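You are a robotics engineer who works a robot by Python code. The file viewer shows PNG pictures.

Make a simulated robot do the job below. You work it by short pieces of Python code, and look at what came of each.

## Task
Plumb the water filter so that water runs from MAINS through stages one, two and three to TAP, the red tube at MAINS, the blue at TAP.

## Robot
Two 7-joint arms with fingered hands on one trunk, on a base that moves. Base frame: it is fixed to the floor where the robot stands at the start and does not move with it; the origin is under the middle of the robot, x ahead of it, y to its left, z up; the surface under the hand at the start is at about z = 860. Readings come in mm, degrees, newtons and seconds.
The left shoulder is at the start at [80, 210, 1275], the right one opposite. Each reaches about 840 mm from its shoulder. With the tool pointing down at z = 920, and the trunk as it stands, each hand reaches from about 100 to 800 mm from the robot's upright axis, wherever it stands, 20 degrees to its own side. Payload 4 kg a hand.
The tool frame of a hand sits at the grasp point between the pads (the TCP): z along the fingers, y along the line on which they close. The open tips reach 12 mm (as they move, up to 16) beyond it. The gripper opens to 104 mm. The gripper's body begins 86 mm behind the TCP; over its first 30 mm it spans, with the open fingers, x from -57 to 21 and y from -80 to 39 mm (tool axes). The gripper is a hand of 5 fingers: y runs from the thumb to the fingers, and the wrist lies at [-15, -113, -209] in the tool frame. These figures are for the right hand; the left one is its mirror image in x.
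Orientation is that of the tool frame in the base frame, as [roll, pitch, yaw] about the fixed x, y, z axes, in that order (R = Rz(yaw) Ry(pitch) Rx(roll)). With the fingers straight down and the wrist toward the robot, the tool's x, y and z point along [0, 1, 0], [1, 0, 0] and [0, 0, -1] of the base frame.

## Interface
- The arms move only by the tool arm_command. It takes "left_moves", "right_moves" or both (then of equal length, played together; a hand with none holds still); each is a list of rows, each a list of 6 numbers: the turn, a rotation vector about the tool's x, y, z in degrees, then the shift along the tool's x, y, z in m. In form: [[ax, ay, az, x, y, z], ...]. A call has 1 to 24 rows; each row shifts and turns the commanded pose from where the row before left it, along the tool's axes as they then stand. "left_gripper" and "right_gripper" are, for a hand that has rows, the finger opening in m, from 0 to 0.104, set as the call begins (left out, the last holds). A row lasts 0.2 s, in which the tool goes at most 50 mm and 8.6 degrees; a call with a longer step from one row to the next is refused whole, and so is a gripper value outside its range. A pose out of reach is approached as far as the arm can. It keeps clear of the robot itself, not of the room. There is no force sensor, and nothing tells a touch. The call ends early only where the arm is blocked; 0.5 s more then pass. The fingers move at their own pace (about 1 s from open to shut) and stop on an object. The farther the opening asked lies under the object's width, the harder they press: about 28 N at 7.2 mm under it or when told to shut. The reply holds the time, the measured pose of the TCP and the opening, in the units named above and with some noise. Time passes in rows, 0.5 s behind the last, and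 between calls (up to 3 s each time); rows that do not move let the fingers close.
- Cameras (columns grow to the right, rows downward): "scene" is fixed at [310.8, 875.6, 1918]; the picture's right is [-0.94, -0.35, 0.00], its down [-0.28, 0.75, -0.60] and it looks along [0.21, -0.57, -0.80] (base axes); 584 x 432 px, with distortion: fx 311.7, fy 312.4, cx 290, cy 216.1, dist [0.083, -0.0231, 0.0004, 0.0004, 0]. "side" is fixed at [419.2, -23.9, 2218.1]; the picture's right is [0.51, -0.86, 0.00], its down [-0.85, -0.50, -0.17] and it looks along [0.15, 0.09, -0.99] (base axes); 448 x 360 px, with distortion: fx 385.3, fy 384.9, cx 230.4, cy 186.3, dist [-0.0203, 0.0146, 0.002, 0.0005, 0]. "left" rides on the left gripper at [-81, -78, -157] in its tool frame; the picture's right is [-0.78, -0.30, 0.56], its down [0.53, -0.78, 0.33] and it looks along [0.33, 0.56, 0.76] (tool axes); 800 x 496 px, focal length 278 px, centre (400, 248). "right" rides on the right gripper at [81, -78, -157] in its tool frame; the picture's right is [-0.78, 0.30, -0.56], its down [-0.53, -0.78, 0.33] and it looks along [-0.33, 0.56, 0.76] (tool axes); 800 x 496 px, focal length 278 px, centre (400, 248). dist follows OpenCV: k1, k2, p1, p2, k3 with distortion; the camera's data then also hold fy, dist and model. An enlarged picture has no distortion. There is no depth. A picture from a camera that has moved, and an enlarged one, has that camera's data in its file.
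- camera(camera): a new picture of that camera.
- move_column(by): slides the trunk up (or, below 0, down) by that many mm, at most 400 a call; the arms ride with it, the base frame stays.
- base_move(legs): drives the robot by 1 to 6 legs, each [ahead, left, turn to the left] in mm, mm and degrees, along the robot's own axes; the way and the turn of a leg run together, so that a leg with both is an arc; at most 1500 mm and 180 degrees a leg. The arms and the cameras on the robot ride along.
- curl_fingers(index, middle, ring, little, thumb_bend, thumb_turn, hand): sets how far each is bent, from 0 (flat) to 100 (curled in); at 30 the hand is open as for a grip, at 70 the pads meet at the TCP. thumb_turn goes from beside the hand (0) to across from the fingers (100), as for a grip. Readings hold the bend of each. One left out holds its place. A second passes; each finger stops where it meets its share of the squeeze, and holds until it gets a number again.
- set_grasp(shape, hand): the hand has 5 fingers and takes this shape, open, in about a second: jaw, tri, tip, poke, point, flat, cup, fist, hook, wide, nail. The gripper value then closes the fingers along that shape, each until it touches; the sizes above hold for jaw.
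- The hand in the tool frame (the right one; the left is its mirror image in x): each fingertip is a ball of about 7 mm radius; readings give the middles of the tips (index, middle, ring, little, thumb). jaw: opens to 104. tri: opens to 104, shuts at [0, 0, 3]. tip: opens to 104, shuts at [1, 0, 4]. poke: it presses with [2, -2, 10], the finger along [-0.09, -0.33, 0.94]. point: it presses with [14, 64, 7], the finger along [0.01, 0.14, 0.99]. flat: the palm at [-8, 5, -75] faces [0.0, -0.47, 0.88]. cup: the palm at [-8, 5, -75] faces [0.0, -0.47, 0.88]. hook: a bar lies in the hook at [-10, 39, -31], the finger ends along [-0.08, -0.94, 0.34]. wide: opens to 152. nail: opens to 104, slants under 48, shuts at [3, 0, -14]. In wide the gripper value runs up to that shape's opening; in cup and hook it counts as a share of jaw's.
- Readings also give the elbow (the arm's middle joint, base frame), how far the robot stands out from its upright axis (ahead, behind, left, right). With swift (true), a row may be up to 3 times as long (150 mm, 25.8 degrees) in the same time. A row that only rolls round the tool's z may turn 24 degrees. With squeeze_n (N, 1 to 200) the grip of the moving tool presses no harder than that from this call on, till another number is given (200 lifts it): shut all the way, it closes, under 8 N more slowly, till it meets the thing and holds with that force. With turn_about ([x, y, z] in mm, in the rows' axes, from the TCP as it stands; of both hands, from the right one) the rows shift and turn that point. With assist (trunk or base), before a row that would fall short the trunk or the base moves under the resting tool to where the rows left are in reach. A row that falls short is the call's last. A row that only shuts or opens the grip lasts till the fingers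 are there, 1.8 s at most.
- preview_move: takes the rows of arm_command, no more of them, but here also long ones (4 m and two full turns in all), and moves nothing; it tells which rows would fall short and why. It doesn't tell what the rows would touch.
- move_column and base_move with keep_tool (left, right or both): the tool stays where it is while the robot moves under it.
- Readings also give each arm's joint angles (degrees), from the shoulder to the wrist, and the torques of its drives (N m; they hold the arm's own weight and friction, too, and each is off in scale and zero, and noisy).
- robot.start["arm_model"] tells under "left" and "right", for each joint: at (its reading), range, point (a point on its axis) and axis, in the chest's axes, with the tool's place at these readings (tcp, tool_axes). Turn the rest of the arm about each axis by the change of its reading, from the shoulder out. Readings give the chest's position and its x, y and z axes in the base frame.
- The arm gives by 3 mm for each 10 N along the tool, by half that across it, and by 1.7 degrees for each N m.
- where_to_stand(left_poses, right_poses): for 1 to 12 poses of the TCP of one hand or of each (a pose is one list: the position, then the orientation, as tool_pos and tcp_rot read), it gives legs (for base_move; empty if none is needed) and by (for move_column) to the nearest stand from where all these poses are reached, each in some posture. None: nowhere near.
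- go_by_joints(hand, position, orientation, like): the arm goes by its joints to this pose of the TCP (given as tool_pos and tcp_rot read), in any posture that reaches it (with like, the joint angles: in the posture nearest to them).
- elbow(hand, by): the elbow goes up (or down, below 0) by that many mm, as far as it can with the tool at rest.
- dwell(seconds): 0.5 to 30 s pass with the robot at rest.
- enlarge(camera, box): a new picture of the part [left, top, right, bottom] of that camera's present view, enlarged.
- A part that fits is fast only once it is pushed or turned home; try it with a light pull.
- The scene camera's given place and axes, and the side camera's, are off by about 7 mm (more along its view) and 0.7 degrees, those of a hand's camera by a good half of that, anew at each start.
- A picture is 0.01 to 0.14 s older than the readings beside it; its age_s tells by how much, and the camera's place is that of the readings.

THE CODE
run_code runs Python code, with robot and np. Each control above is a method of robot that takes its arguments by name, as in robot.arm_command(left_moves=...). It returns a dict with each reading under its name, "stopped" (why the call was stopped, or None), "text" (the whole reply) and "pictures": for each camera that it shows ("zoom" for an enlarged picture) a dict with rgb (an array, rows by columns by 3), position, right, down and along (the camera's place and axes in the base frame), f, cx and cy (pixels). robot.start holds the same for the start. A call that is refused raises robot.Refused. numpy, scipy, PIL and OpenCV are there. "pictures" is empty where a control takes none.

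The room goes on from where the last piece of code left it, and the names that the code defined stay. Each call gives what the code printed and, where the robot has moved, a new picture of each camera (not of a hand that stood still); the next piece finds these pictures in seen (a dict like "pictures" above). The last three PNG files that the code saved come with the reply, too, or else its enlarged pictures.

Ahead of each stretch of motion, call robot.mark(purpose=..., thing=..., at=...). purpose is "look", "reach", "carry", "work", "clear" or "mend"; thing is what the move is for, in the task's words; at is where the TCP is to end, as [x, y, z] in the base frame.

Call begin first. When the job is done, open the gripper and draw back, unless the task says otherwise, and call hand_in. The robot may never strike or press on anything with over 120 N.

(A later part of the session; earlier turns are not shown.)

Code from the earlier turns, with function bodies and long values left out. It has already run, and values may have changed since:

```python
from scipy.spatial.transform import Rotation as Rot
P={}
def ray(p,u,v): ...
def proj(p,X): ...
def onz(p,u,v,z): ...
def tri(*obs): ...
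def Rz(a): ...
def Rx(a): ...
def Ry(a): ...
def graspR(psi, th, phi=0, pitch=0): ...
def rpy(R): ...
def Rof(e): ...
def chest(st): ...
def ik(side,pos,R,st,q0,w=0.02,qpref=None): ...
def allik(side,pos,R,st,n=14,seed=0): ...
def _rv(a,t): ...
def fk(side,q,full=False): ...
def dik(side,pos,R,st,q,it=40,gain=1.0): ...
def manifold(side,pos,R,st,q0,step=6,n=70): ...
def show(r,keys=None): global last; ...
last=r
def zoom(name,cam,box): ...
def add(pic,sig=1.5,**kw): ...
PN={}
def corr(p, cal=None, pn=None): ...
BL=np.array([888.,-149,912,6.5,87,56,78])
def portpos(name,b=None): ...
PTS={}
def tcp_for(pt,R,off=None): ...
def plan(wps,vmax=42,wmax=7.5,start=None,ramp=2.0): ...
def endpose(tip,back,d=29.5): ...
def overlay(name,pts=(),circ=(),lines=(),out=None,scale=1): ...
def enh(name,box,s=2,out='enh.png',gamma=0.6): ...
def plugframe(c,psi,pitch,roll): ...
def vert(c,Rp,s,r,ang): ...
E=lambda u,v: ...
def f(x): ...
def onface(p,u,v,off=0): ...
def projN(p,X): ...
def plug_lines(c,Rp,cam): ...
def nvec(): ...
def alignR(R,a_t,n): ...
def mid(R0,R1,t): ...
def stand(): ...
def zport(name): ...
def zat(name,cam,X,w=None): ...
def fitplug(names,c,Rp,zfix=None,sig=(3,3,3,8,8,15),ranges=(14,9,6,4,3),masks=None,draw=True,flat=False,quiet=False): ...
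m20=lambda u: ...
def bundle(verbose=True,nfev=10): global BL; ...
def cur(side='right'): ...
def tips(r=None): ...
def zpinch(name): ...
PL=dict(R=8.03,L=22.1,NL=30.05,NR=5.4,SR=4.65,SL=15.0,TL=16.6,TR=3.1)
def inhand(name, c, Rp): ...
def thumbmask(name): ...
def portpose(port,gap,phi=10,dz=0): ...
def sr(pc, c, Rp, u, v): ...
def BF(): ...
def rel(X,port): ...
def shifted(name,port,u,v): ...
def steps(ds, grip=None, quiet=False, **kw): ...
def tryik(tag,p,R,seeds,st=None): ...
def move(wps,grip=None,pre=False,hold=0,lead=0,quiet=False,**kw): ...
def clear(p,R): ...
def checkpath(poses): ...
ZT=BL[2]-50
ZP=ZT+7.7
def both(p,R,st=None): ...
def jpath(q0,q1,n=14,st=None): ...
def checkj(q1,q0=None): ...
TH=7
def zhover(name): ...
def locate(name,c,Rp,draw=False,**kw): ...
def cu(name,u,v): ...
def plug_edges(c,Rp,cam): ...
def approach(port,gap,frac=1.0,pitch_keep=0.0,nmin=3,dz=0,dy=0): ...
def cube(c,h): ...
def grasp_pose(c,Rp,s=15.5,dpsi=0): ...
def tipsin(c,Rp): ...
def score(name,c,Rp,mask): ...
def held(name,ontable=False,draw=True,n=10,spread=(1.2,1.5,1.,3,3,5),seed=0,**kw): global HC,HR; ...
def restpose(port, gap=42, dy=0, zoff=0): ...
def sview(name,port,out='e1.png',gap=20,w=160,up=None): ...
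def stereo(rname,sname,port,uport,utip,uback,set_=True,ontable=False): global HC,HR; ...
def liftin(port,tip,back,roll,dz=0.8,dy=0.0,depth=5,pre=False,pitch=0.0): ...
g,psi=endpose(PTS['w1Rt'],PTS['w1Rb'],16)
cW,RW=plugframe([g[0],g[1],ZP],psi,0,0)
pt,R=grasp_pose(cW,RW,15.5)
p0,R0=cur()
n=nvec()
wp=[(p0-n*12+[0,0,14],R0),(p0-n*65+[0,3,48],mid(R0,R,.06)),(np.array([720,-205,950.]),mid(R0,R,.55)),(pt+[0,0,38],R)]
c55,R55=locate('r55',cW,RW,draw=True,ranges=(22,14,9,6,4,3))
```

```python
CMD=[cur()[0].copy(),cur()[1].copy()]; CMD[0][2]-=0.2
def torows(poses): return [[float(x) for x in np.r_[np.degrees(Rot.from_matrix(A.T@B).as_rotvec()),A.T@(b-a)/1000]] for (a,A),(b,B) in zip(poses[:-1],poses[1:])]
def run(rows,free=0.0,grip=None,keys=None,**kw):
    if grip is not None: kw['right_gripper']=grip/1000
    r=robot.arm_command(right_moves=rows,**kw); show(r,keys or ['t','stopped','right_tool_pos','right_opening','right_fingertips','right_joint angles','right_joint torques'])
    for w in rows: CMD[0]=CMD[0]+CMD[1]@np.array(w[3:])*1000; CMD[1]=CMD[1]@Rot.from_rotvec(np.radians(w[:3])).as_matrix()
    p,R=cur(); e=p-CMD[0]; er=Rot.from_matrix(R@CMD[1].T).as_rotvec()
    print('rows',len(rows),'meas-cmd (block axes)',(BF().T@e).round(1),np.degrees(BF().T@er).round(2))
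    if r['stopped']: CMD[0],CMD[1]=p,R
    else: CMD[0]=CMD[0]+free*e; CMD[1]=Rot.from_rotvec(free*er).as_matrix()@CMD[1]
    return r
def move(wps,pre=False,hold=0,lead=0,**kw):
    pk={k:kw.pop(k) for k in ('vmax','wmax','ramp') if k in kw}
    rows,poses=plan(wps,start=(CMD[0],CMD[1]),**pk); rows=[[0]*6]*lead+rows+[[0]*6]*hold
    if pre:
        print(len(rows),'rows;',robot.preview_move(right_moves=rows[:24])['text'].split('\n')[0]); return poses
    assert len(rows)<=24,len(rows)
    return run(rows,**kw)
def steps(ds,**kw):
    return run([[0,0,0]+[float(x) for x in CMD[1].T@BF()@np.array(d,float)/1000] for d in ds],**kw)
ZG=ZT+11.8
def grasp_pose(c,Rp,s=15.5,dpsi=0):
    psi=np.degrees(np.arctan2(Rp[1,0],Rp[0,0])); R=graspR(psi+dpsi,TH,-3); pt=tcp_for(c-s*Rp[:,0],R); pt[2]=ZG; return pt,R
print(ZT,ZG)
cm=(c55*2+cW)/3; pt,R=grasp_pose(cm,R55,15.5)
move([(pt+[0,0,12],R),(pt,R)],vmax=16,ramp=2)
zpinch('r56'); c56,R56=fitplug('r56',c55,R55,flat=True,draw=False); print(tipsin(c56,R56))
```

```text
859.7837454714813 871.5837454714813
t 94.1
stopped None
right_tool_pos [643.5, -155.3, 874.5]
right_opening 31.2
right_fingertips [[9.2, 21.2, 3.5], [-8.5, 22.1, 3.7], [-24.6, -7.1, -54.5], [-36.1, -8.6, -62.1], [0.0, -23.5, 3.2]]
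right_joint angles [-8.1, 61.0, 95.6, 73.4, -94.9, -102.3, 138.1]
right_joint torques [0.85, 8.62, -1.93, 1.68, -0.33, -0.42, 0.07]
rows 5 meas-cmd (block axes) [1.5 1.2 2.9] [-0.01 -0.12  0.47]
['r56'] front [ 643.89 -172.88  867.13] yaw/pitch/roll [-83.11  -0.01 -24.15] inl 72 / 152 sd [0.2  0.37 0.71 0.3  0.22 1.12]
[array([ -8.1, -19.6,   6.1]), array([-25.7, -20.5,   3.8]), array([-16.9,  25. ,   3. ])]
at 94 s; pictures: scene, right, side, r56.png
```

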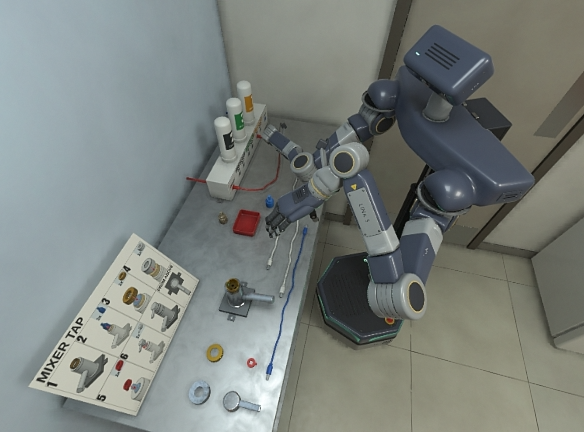

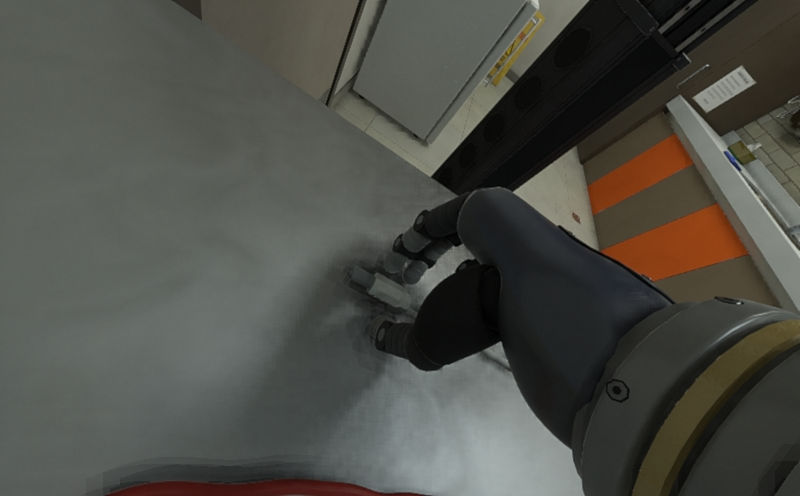

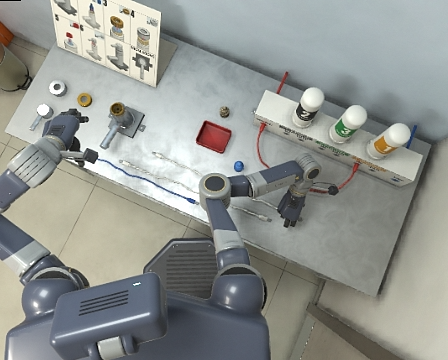

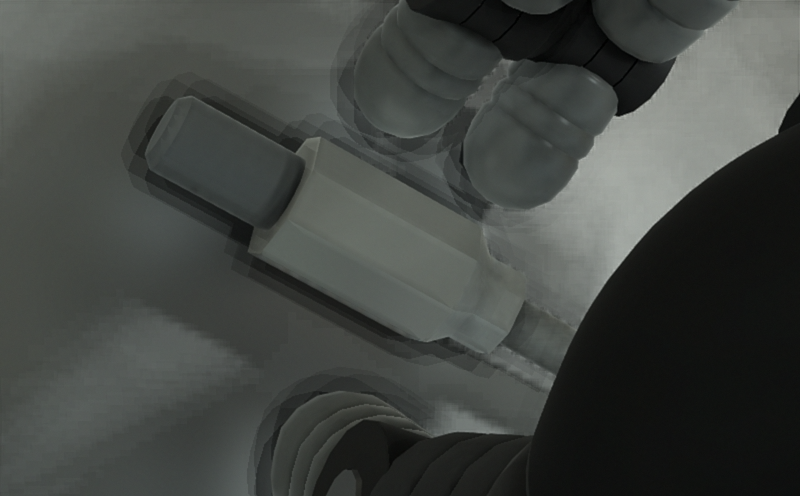

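```python
steps([(0,0,0)]*5,grip=0,squeeze_n=10)
HC=np.array([16.5,-5.5,7.]); p,R=cur(); HR=R.T@Rz(-83)@Rx(-4)
zpinch('r57'); held('r57',ontable=True);
p0,R0=cur(); p1,R1=restpose('1OUT',44); print(p1,clear(p1,R1))
```

```text
t 96.2
stopped None
right_tool_pos [643.0, -155.4, 872.8]
right_opening 7.3
right_fingertips [[8.8, 8.8, 5.0], [-8.6, 9.4, 3.9], [-25.1, -6.4, -62.7], [-36.1, -8.1, -68.0], [0.0, -15.9, 3.2]]
right_joint angles [-8.0, 61.0, 95.5, 73.2, -95.0, -102.3, 138.2]
right_joint torques [0.31, 8.44, -1.75, 1.89, -0.32, -0.42, 0.04]
rows 5 meas-cmd (block axes) [1.  1.1 1.2] [-0.01 -0.12  0.37]
['r57'] front [ 650.17 -172.05  868.88] yaw/pitch/roll [-77.32  -0.02  -1.73] inl 96 / 133 sd [0.17 0.23 0.49 0.32 0.19 1.12]
score 1116 in hand [16.77 -5.48  5.74] [ 0.99 -0.11  0.12] tip [32.27 -7.2   7.56] fingers [array([ -9.5, -13.3,   0.5]), array([-26.9, -12. ,  -0.5]), array([-15.7,  12.2,  -0. ])]
[ 839.17 -325.06  872.8 ] (np.float64(30.0), ('can', 0))
at 96 s; pictures: scene, right, side, r57.png, o_r57.png
```

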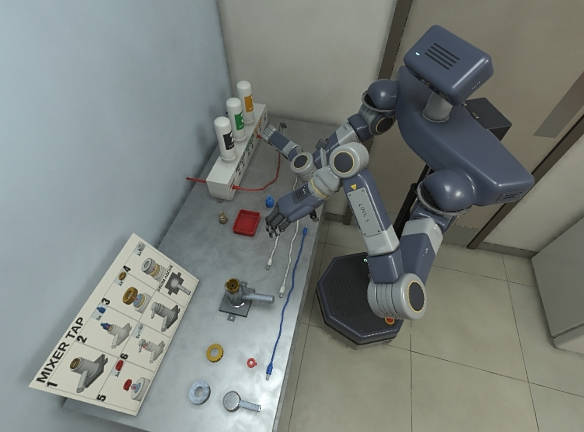

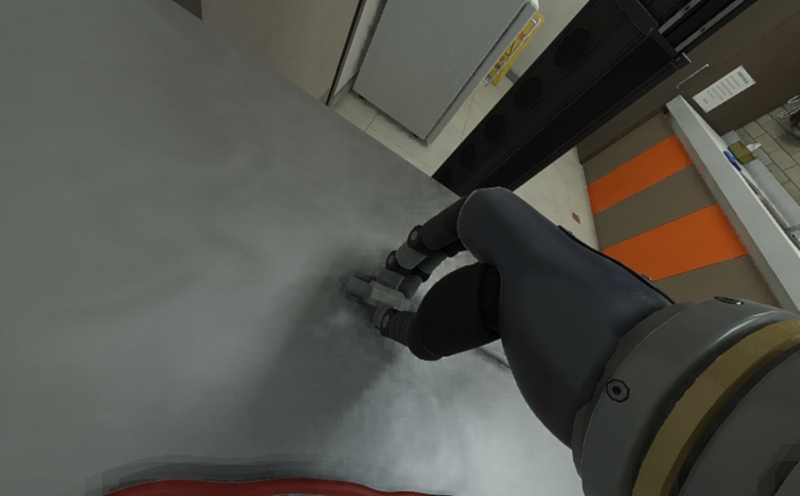

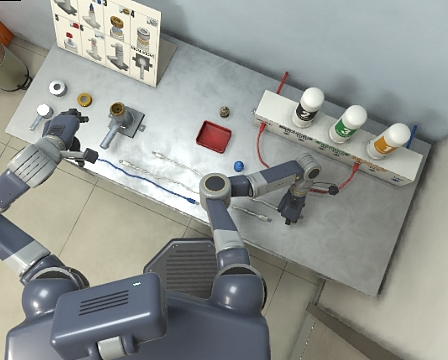

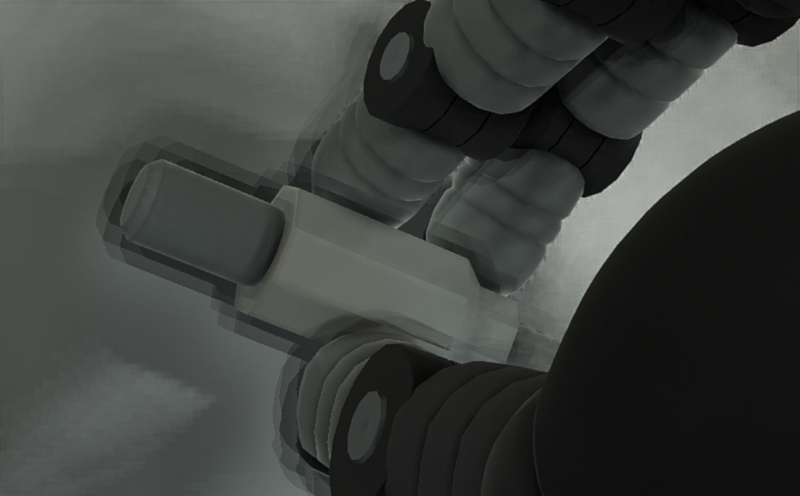

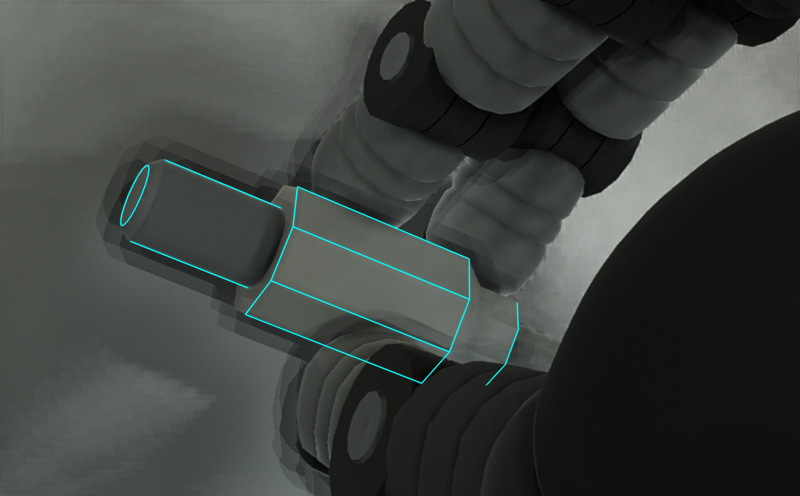

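```python
def restpose(port,gap=44,dy=0):
    R0=CMD[1]; a=R0@HR[:,0]; R1=Rz(BL[3]-np.degrees(np.arctan2(a[1],a[0])))@R0
    p1=portpos(port)-nvec()*gap+BF()[:,1]*dy-R1@(HC+PL['TL']*HR[:,0]); p1[2]=ZT+12.6; return p1,R1
ZS=ZT+17.5
p0,R0=CMD; p1,R1=restpose('1OUT')
at=lambda x,y,z=None:np.array([x,y,ZS if z is None else z],float)
wp=[(at(p0[0]+1,p0[1]-5),R0),(at(660,-250),mid(R0,R1,.25)),(at(725,-320),mid(R0,R1,.7)),(at(*(p1-nvec()*30)[:2]),mid(R0,R1,.97)),(p1,R1)]
checkpath(move(wp,pre=True,wmax=7,vmax=32))
robot.mark(purpose="carry",thing="first white tube to stage one OUT",at=[float(x) for x in portpose('1OUT',-16,-3)[0]])
move(wp,wmax=7,vmax=32)
zpinch('r58'); held('r58',ontable=True); zoom('r59','right',[200,130,360,330]); sview('c33','1OUT',gap=45,up=25);
```

```text
15 rows; every row is in reach
clearance [np.float64(104.7), np.float64(102.6), np.float64(102.7), np.float64(104.3), np.float64(108.2), np.float64(112.6), np.float64(116.9), np.float64(116.9), np.float64(108.0), np.float64(99.1), np.float64(90.2), np.float64(77.6), np.float64(62.4), np.float64(48.5), np.float64(34.2), np.float64(30.2)] (np.float64(30.2), ('can', 0))
t 99.6
stopped None
right_tool_pos [840.5, -324.8, 873.1]
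right_opening 7.5
right_fingertips [[10.0, 9.7, 3.8], [-9.0, 9.2, 4.0], [-24.9, -4.1, -65.7], [-36.7, -4.6, -70.6], [-0.8, -15.5, 3.1]]
right_joint angles [14.2, 56.1, 77.5, 58.8, -86.2, -54.0, 64.0]
right_joint torques [-0.17, 10.14, -2.33, 2.57, -0.09, 0.28, 0.07]
rows 15 meas-cmd (block axes) [1.4 0.1 0.7] [0.34 0.16 0.39]
['r58'] front [ 858.54 -318.77  868.61] yaw/pitch/roll [ 7.54 -0.01 -2.65] inl 100 / 133 sd [0.19 0.23 0.53 0.32 0.19 1.06]
score 1163 in hand [17.5  -5.96  6.34] [ 0.99 -0.12  0.11] tip [32.99 -7.78  8.1 ] fingers [array([ -9.5, -14.6,   2.4]), array([-28.2, -12. ,  -0.1]), array([-17.3,  11.7,   0.6])]
at 100 s; pictures: scene, right, side, r59.png, c33.png, e1.png
```

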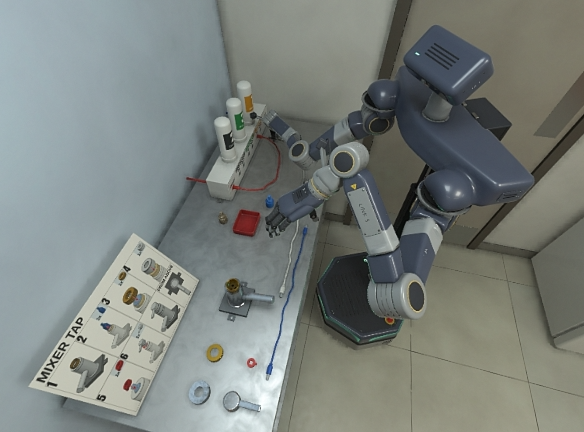

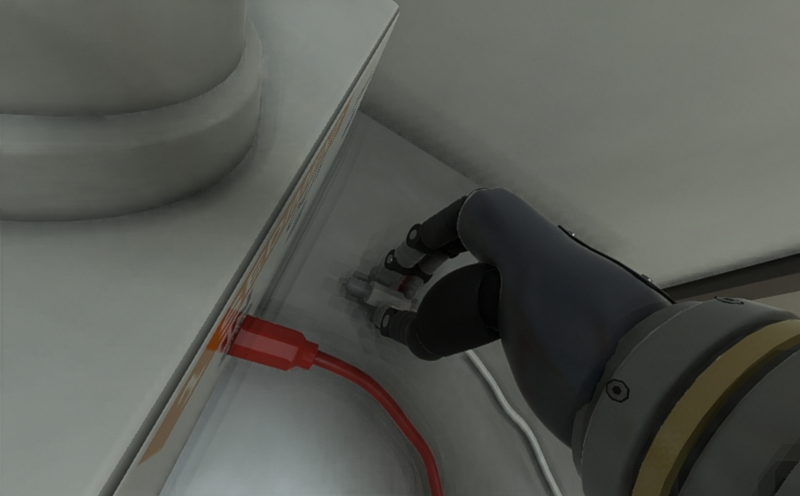

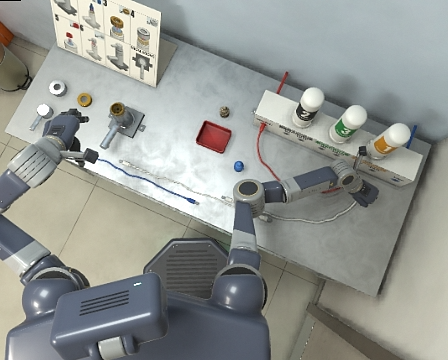

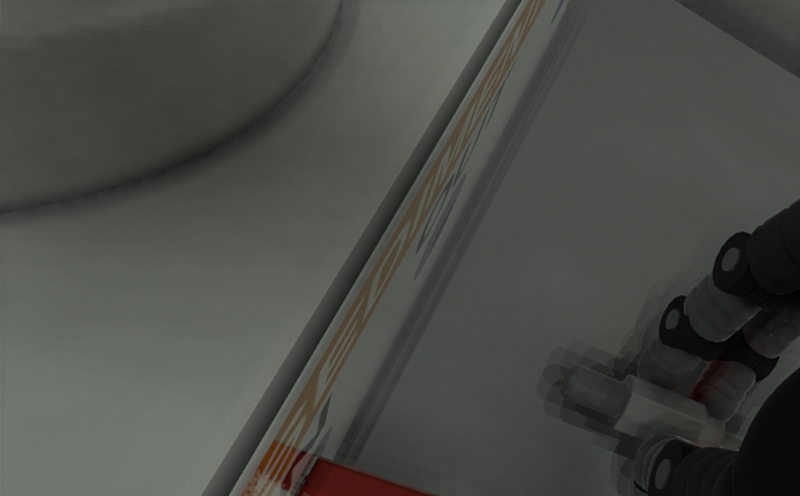

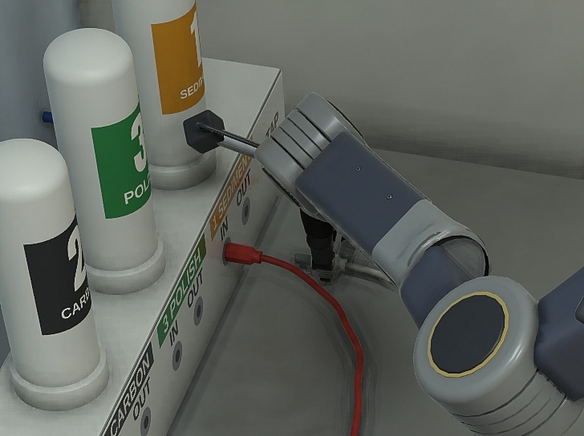

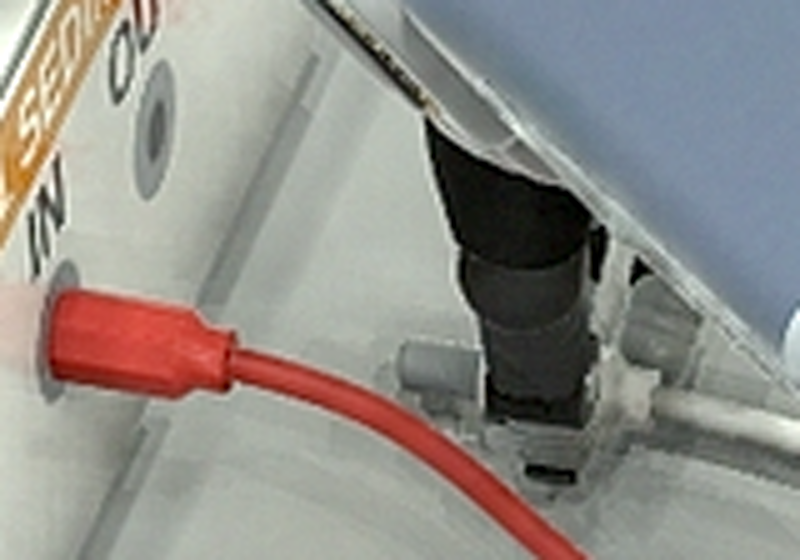

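```python
zoom('r60','right',[100,300,340,490]); overlay('r60',pts=[portpos('1IN'),PTS['L1tl'],PTS['L1bl'],portpos('1IN')-nvec()*30.5],out='e2.png')
overlay('r59',pts=[portpos('1OUT'),portpos('1OUT')+BF()[:,1]*12,portpos('1OUT')-BF()[:,1]*12,PTS['L1tr'],PTS['L1br']],out='e3.png')
```

```text
at 100 s; pictures: r60.png, e2.png, e3.png
```

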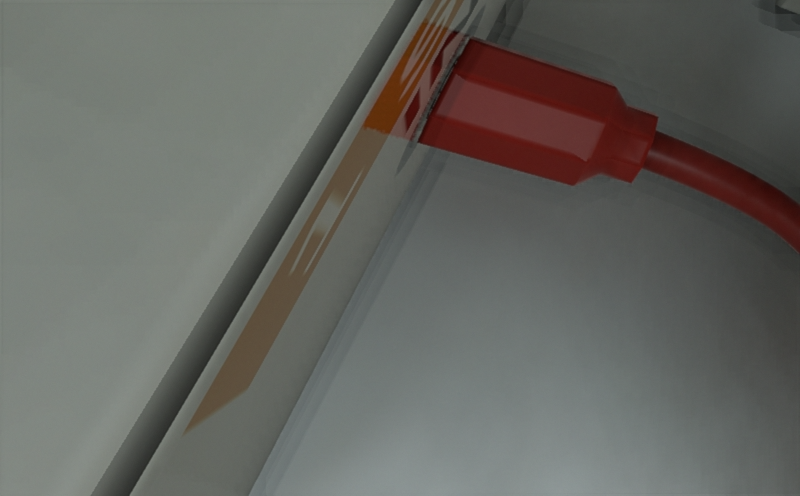

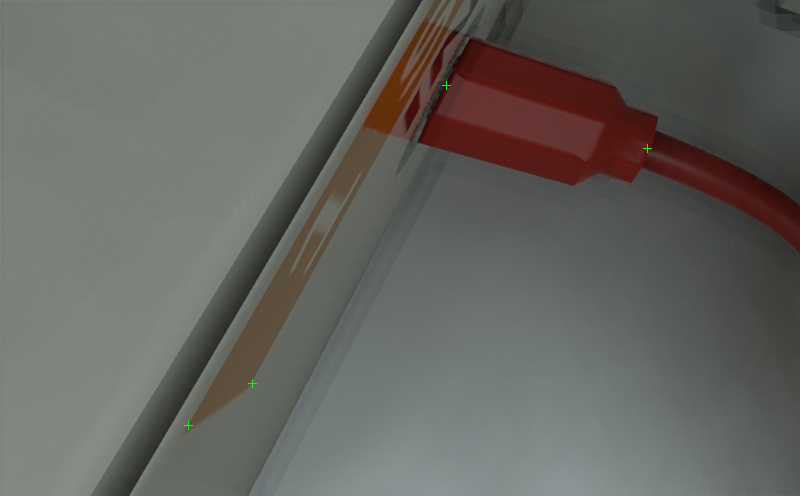

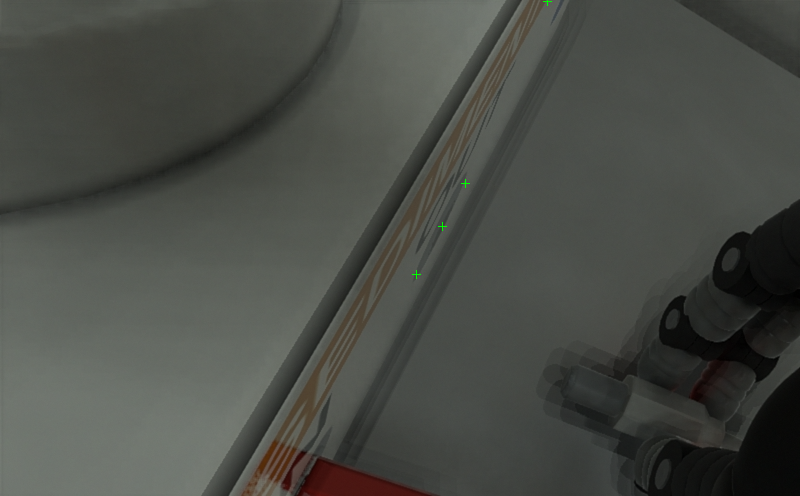

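```python
add('r60',2.5,L1tl=(184,434),L1bl=(249,388)); add('r59',3,_1OUT=(441,224)); add('c33',0.7,_1OUT=cu('c33',156,130))
bundle(False); print(PN[('right',last['t'])])
tip,back,a,b=stereo('r58','c33','1OUT',(156,130),(400,364),(653,398),ontable=True)
def tipback(rname,tip,back,zt=-42.3):
    # slide the measured tip along the hand camera's ray to the height at which it lies on the table
    o=corr(P[rname])['position']; z=BL[2]+zt; f=(z-o[2])/((tip[2]+back[2])/2-o[2])
    return o+(tip-o)*f,o+(back-o)*f
def liftin(port,tip,back,roll,dz=1.2,dy=0.0,depth=7,pre=False,pitch=0.0,pressed=None):
    p0,R0=cur(); d=BF().T@(tip-back); yaw=np.degrees(np.arctan2(d[1],d[0]))
    th=R0.T@(tip-p0); t0=rel(tip,port); press=(p0-CMD[0])[2] if pressed is None else pressed
    Rof_=lambda f:BF()@Ry(-pitch*f)@Rx(roll*f)@Rz(-yaw*f)@BF().T@R0
    g=t0[0]; seq=[(g+2,.25,.3),(g+7,.65,.7),(g+17,.93,.97),(max(g+29,-15),1,1),(-6,1,1),(-1.5,1,1),(2,1,1),((2+depth)/2+.5,1,1),(depth,1,1)]
    poses=[(p0,R0)]
    for x,f,fr in seq:
        R=Rof_(fr); X=portpos(port)+BF()@np.array([x,t0[1]*(1-f)+dy*f,t0[2]*(1-f)+(dz+press)*f]); poses.append((X-R@th,R))
    rows=torows(poses)
    print('yaw',round(yaw,1),'tip',t0,'press',round(press,1),'act-cmd',(BF().T@(p0-CMD[0])).round(1),'min clear',min(clear(*x) for x in poses),clear(poses[-1][0]+nvec()*(16-depth),poses[-1][1]))
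    if pre: print(robot.preview_move(right_moves=rows+[[0,0,0]+[float(x) for x in poses[-1][1].T@nvec()*0.025]])['text'].split('\n')[0]); return poses
    run(rows); print('meas - plan',(BF().T@(cur()[0]-poses[-1][0])+[0,0,press]).round(1)); return poses
tp,bk=tipback('r58',tip,back); print(rel(tp,'1OUT'),rel(bk,'1OUT'))
liftin('1OUT',tp,bk,0,pre=True);
```

```text
[ 0.01 -0.16 -0.28  0.01  0.02 -0.02]
['r58'] front [ 858.54 -318.94  868.23] yaw/pitch/roll [ 7.54 -0.   -2.62] inl 102 / 133 sd [0.19 0.23 0.53 0.33 0.19 1.06]
score 1163 in hand [17.49 -5.95  6.43] [ 0.99 -0.12  0.11] tip [32.98 -7.78  8.19] fingers [array([ -9.5, -14.5,   2.5]), array([-28.2, -12. ,  -0. ]), array([-17.3,  11.7,   0.7])]
c33 port residual [ 0.02 -0.1 ]
mono [-41.91   0.58 -41.72] [-87.65   0.01 -41.72]
stereo [-41.78   0.68 -41.83] [0.2, 0.2] [-87.51   0.14 -41.35] [0.0, 0.0] len 45.7
[-42.03   0.31 -42.3 ] [-87.93  -0.26 -42.3 ]
yaw 0.7 tip [-42.03   0.31 -42.3 ] press 0.4 act-cmd [ 1.3 -0.1  0.4] min clear (np.float64(8.7), ('can', 0)) (np.float64(6.3), ('block', 8))
every row is in reach
at 100 s; pictures: scene, side
```

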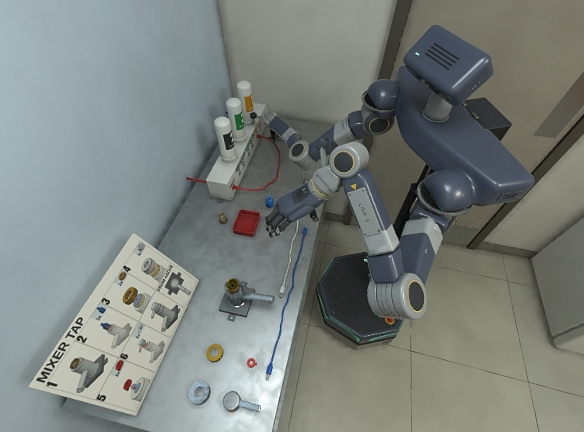

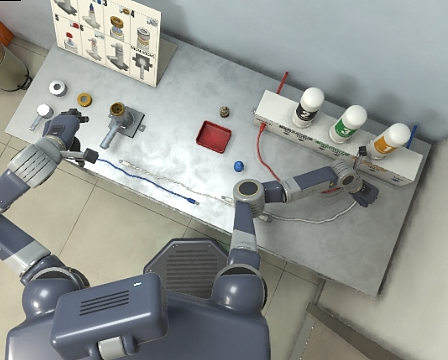

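```python
liftin('1OUT',tp,bk,-3)
sview('c34','1OUT'); zoom('r61','right',[305,235,465,334]);
```

```text
yaw 0.7 tip [-42.03   0.31 -42.3 ] press 0.4 act-cmd [ 1.3 -0.1  0.4] min clear (np.float64(13.7), ('block', 6)) (np.float64(6.3), ('block', 8))
t 101.7
stopped None
right_tool_pos [885.7, -317.4, 916.5]
right_opening 7.5
right_fingertips [[8.8, 8.0, 3.2], [-8.5, 9.1, 2.7], [-24.9, -4.1, -65.7], [-36.7, -4.6, -70.6], [-0.4, -15.6, 3.5]]
right_joint angles [18.7, 62.1, 70.6, 48.2, -94.2, -59.7, 72.8]
right_joint torques [-0.2, 13.7, -3.22, 2.41, -0.33, 0.69, 0.22]
rows 9 meas-cmd (block axes) [-1.7  1.7 -0.1] [ 0.43  0.07 -0.04]
meas - plan [-3.2  1.7  0. ]
at 102 s; pictures: scene, right, side, c34.png, e1.png, r61.png
```

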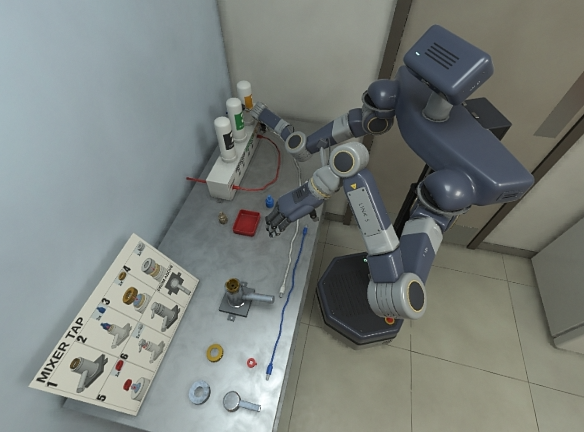

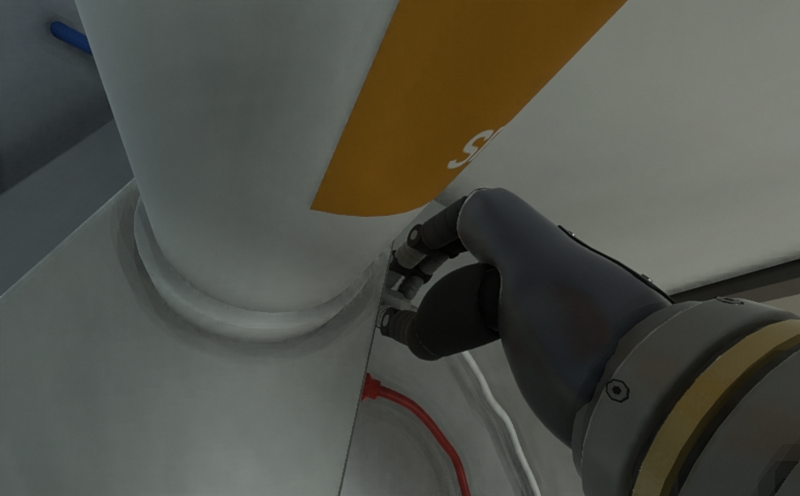

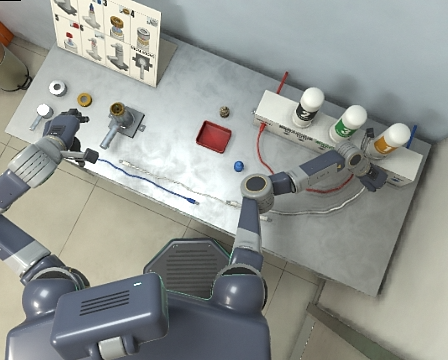

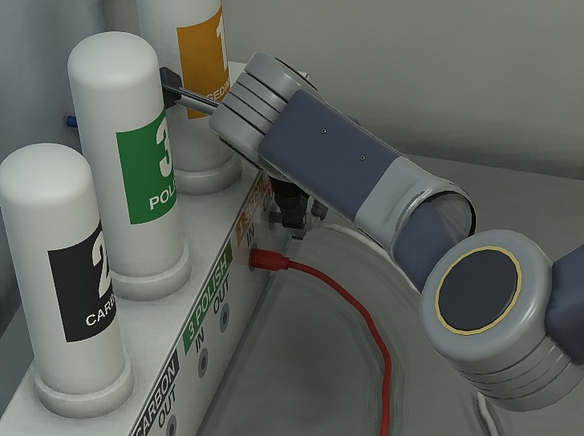

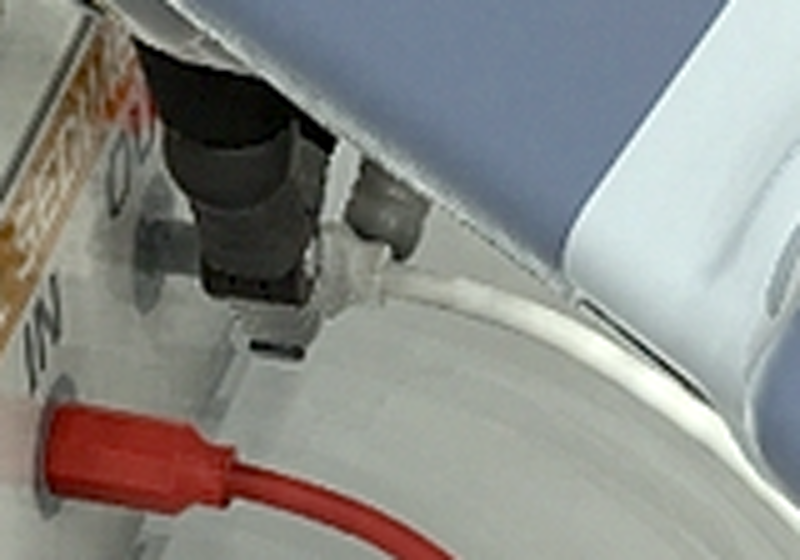

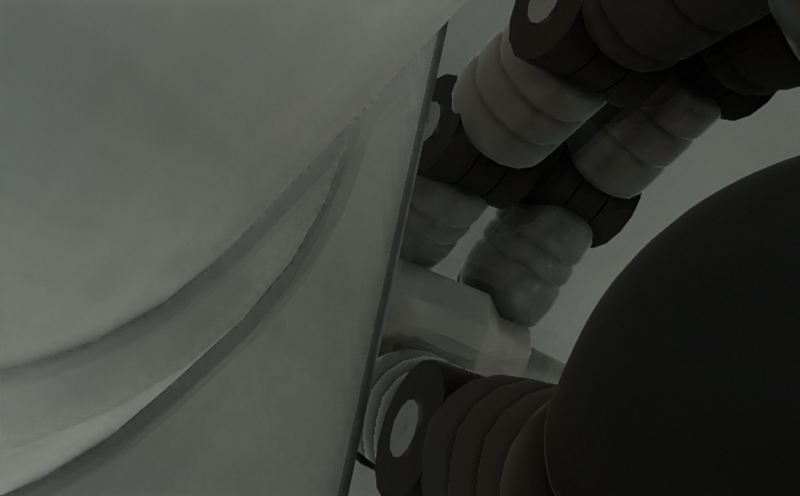

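```python
robot.mark(purpose="work",thing="first white tube into stage one OUT",at=[float(x) for x in cur()[0]+nvec()*13])
steps([(1.5,0,-.7),(1.5,0,-.7),(1,0,0),(.5,0,0),(.5,0,0),(6,0,-.4),(7,0,-.4),(6,0,0)],grip=0,squeeze_n=28)
print([rel(t,'1OUT') for t in tips()]); sview('c35','1OUT');
```

```text
t 103.6
stopped None
right_tool_pos [896.1, -321.2, 914.7]
right_opening 3.4
right_fingertips [[8.2, 6.3, 4.1], [-8.1, 8.9, 4.5], [-24.9, -4.1, -65.7], [-37.5, -4.3, -70.7], [-5.3, -13.9, 2.2]]
right_joint angles [23.1, 63.7, 67.9, 39.4, -96.9, -62.4, 78.3]
right_joint torques [-6.32, 21.16, -5.25, -1.15, 1.8, 4.99, 0.86]
rows 8 meas-cmd (block axes) [-15.9  -3.3   0.3] [ 0.57  1.16 -1.25]
[array([-13.02, -14.06,   2.17]), array([-29.42, -14.51,   0.3 ]), array([-50.57,   8.28,  66.72]), array([-63.42,  10.69,  70.31]), array([-23.62,   7.83,   0.66])]
at 104 s; pictures: scene, right, left, side, c35.png, e1.png
```

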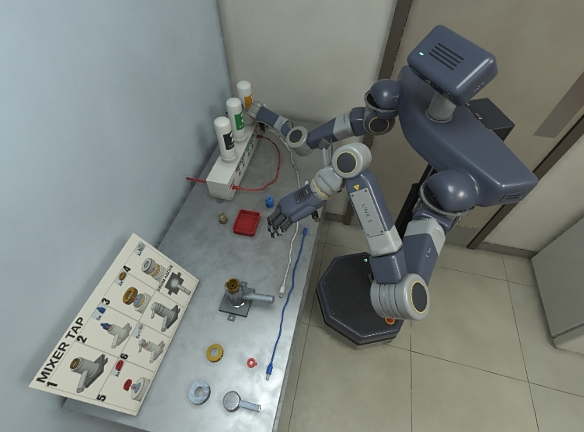

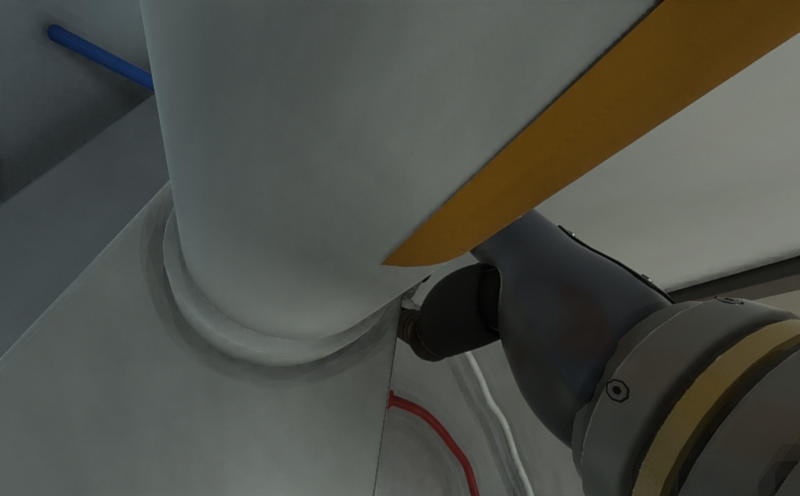

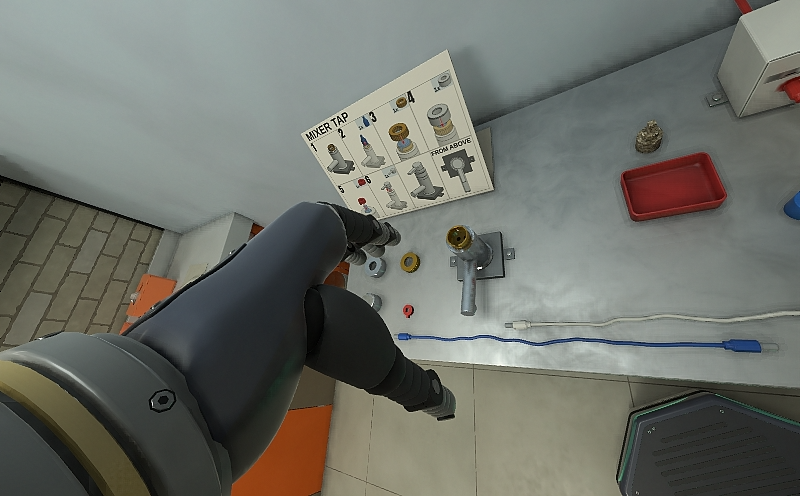

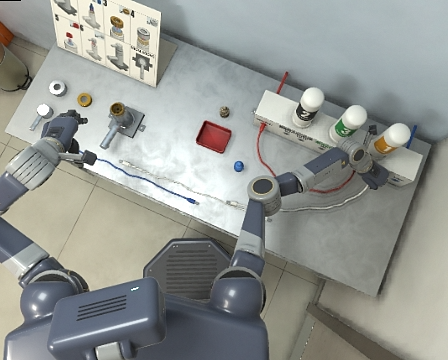

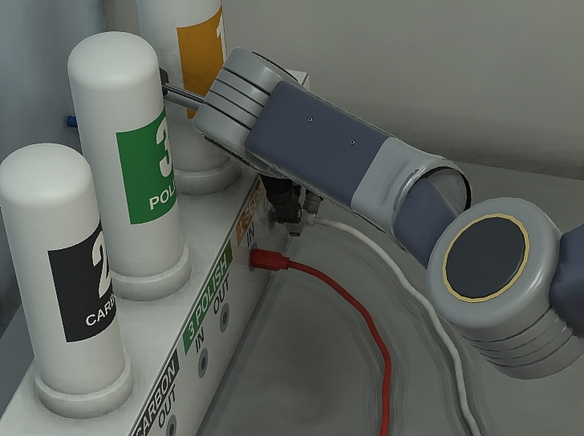

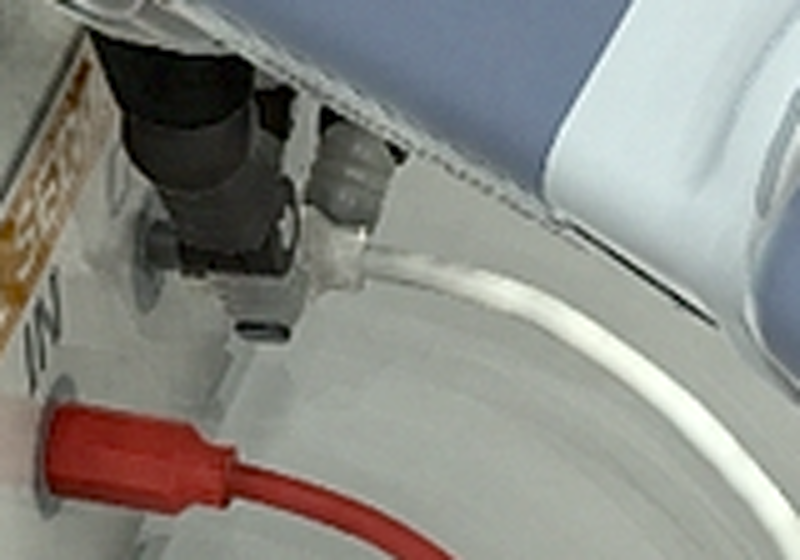

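```python
print(clear(*cur()))
steps([(0,2.5,0),(0,2.5,0),(1,0,0)])
print([rel(t,'1OUT') for t in tips()]); sview('c36','1OUT');
```

```text
(np.float64(5.4), ('block', 6))
t 104.7
stopped None
right_tool_pos [900.4, -316.2, 916.5]
right_opening 3.4
right_fingertips [[8.5, 6.9, 4.6], [-8.1, 8.9, 4.5], [-24.9, -4.1, -65.7], [-37.5, -4.3, -70.7], [-2.7, -14.4, 2.0]]
right_joint angles [22.8, 63.8, 67.4, 39.1, -97.2, -62.6, 79.3]
right_joint torques [-7.27, 19.13, -3.88, -2.17, 2.31, 3.94, 0.57]
rows 3 meas-cmd (block axes) [-12.   -3.8   2.1] [ 0.22  0.79 -1.18]
[array([ -7.87, -10.3 ,   3.67]), array([-24.52, -10.1 ,   2.09]), array([-46.11,  13.08,  68.24]), array([-58.99,  15.5 ,  71.74]), array([-16.14,  12.43,   2.79])]
at 105 s; pictures: scene, right, side, c36.png, e1.png
```

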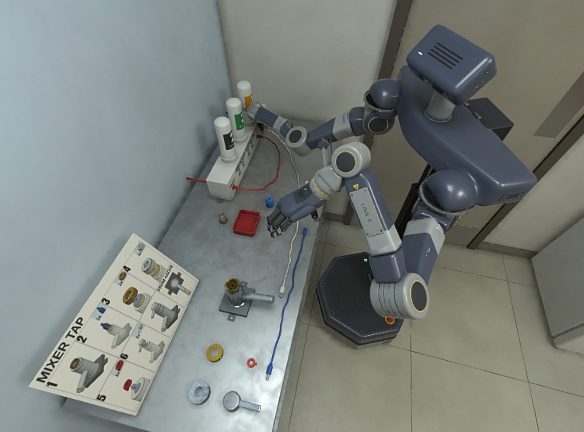

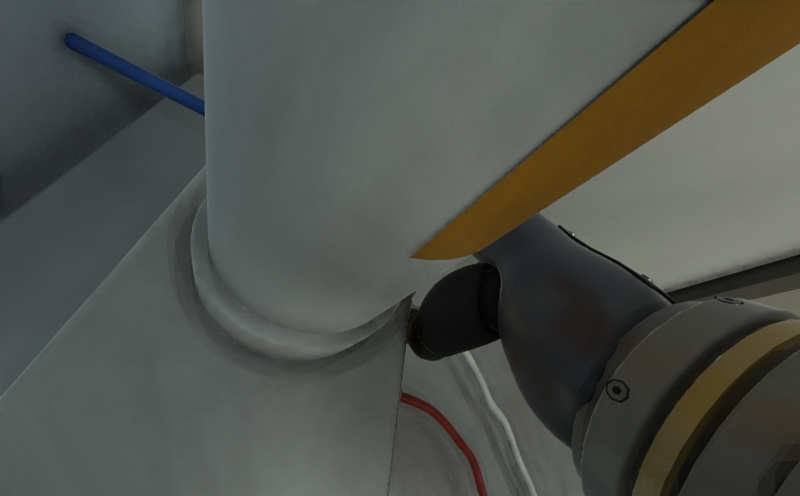

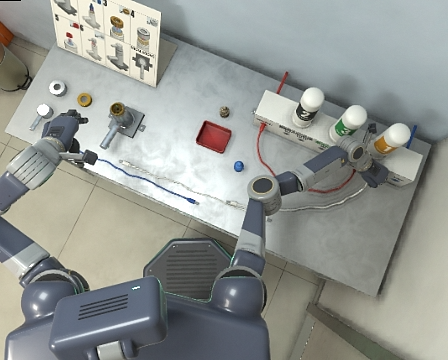

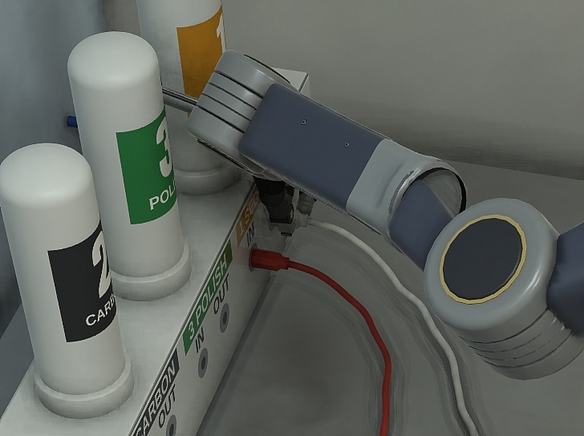

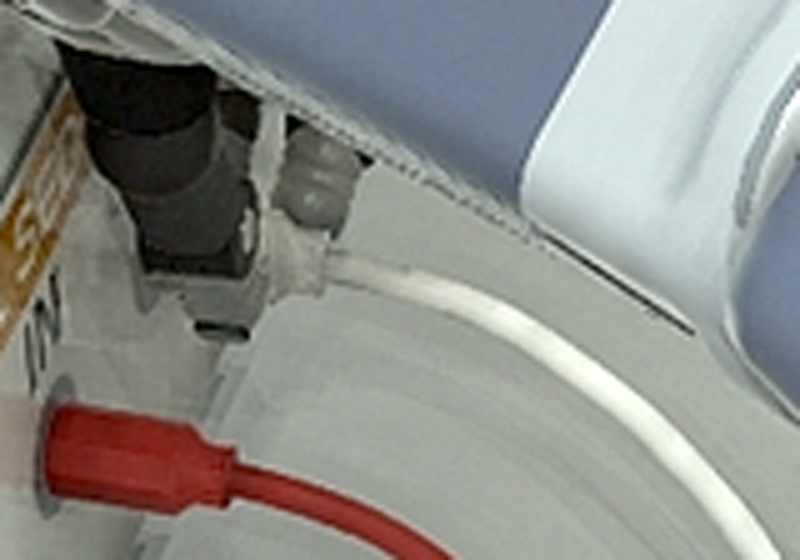

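```python
steps([(3,0,-1),(0,0,0)]); sview('c37','1OUT',out='e2.png')
steps([(-6,-1.5,.5),(-6,-1.5,.5),(-5,-1,.5),(-3.5,0,0)]); sview('c38','1OUT');
```

```text
t 105.4
stopped None
right_tool_pos [900.6, -316.2, 917.0]
right_opening 1.9
right_fingertips [[10.2, 7.3, 4.7], [-9.4, 9.0, 4.0], [-24.9, -4.1, -65.7], [-37.5, -4.3, -70.7], [-4.1, -13.9, 2.9]]
right_joint angles [23.2, 63.8, 67.1, 38.2, -97.4, -62.7, 80.0]
right_joint torques [-7.65, 19.1, -3.95, -2.56, 2.49, 4.38, 0.62]
rows 2 meas-cmd (block axes) [-14.8  -3.9   3.6] [ 0.03  0.82 -1.4 ]
t 106.6
stopped None
right_tool_pos [899.5, -315.3, 917.4]
right_opening 1.5
right_fingertips [[8.5, 7.8, 5.8], [-10.6, 9.8, 3.5], [-24.9, -4.1, -65.7], [-37.5, -4.3, -70.7], [-2.7, -12.4, 3.7]]
right_joint angles [19.8, 63.2, 70.7, 45.2, -96.1, -59.4, 75.1]
right_joint torques [-0.75, 10.89, -1.48, 2.4, -0.15, -0.22, -0.1]
rows 4 meas-cmd (block axes) [4.7 1.2 2.5] [ 0.09 -0.3   0.22]
at 107 s; pictures: scene, left, side, e2.png, c38.png, e1.png
```

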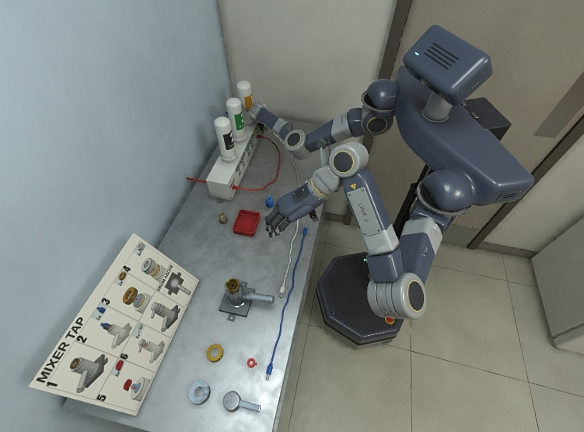

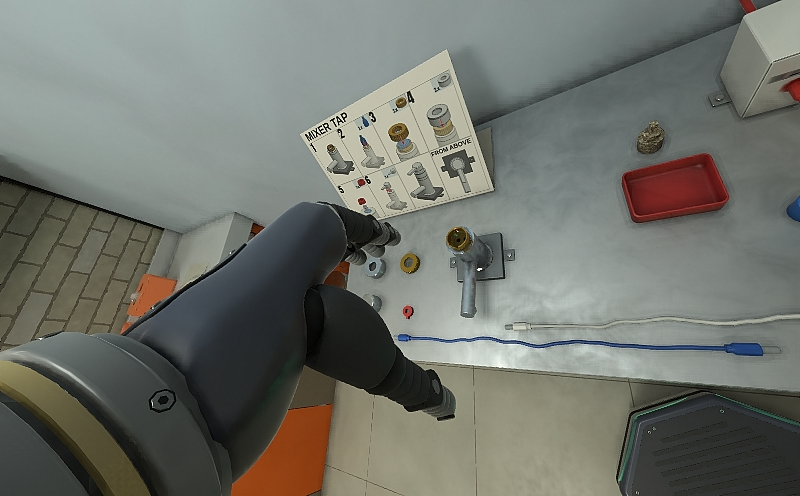

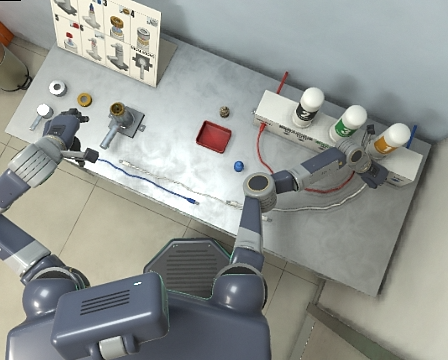

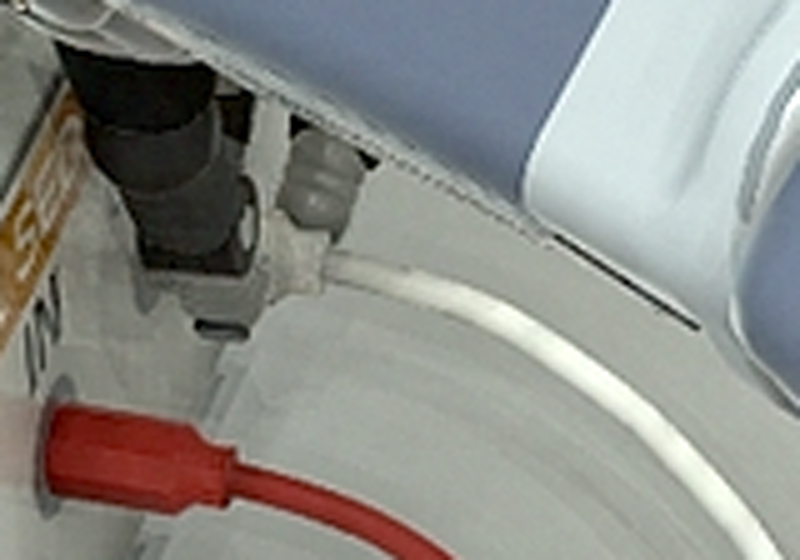

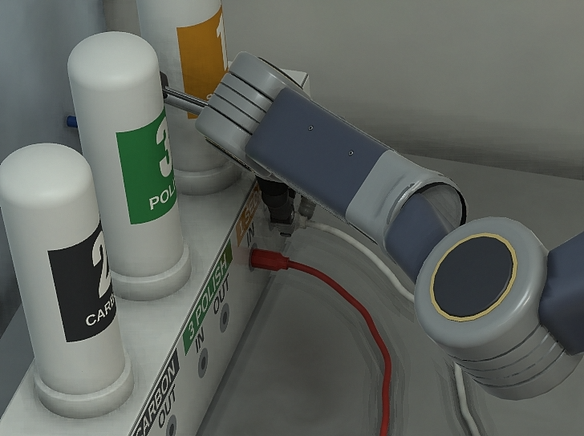

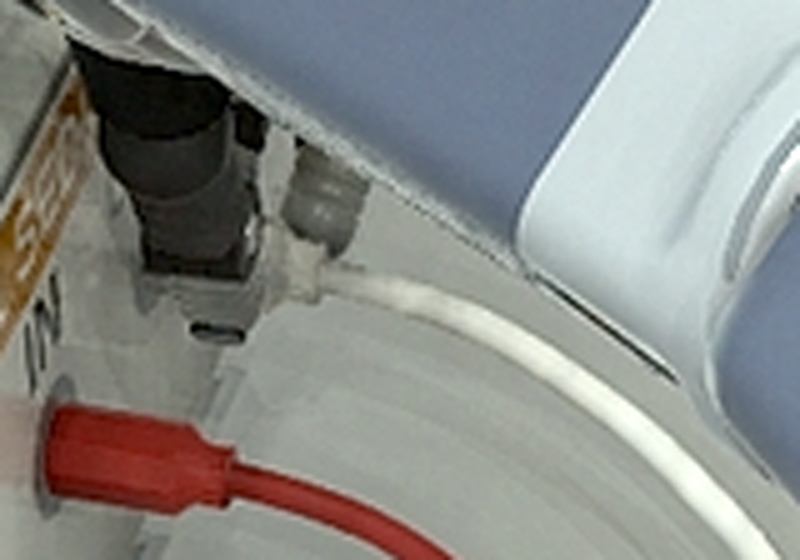

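```python
zoom('s10','side',[175,150,275,230]); zoom('c39','scene',[250,150,350,250]);
```

```text
at 107 s; pictures: s10.png, c39.png
```

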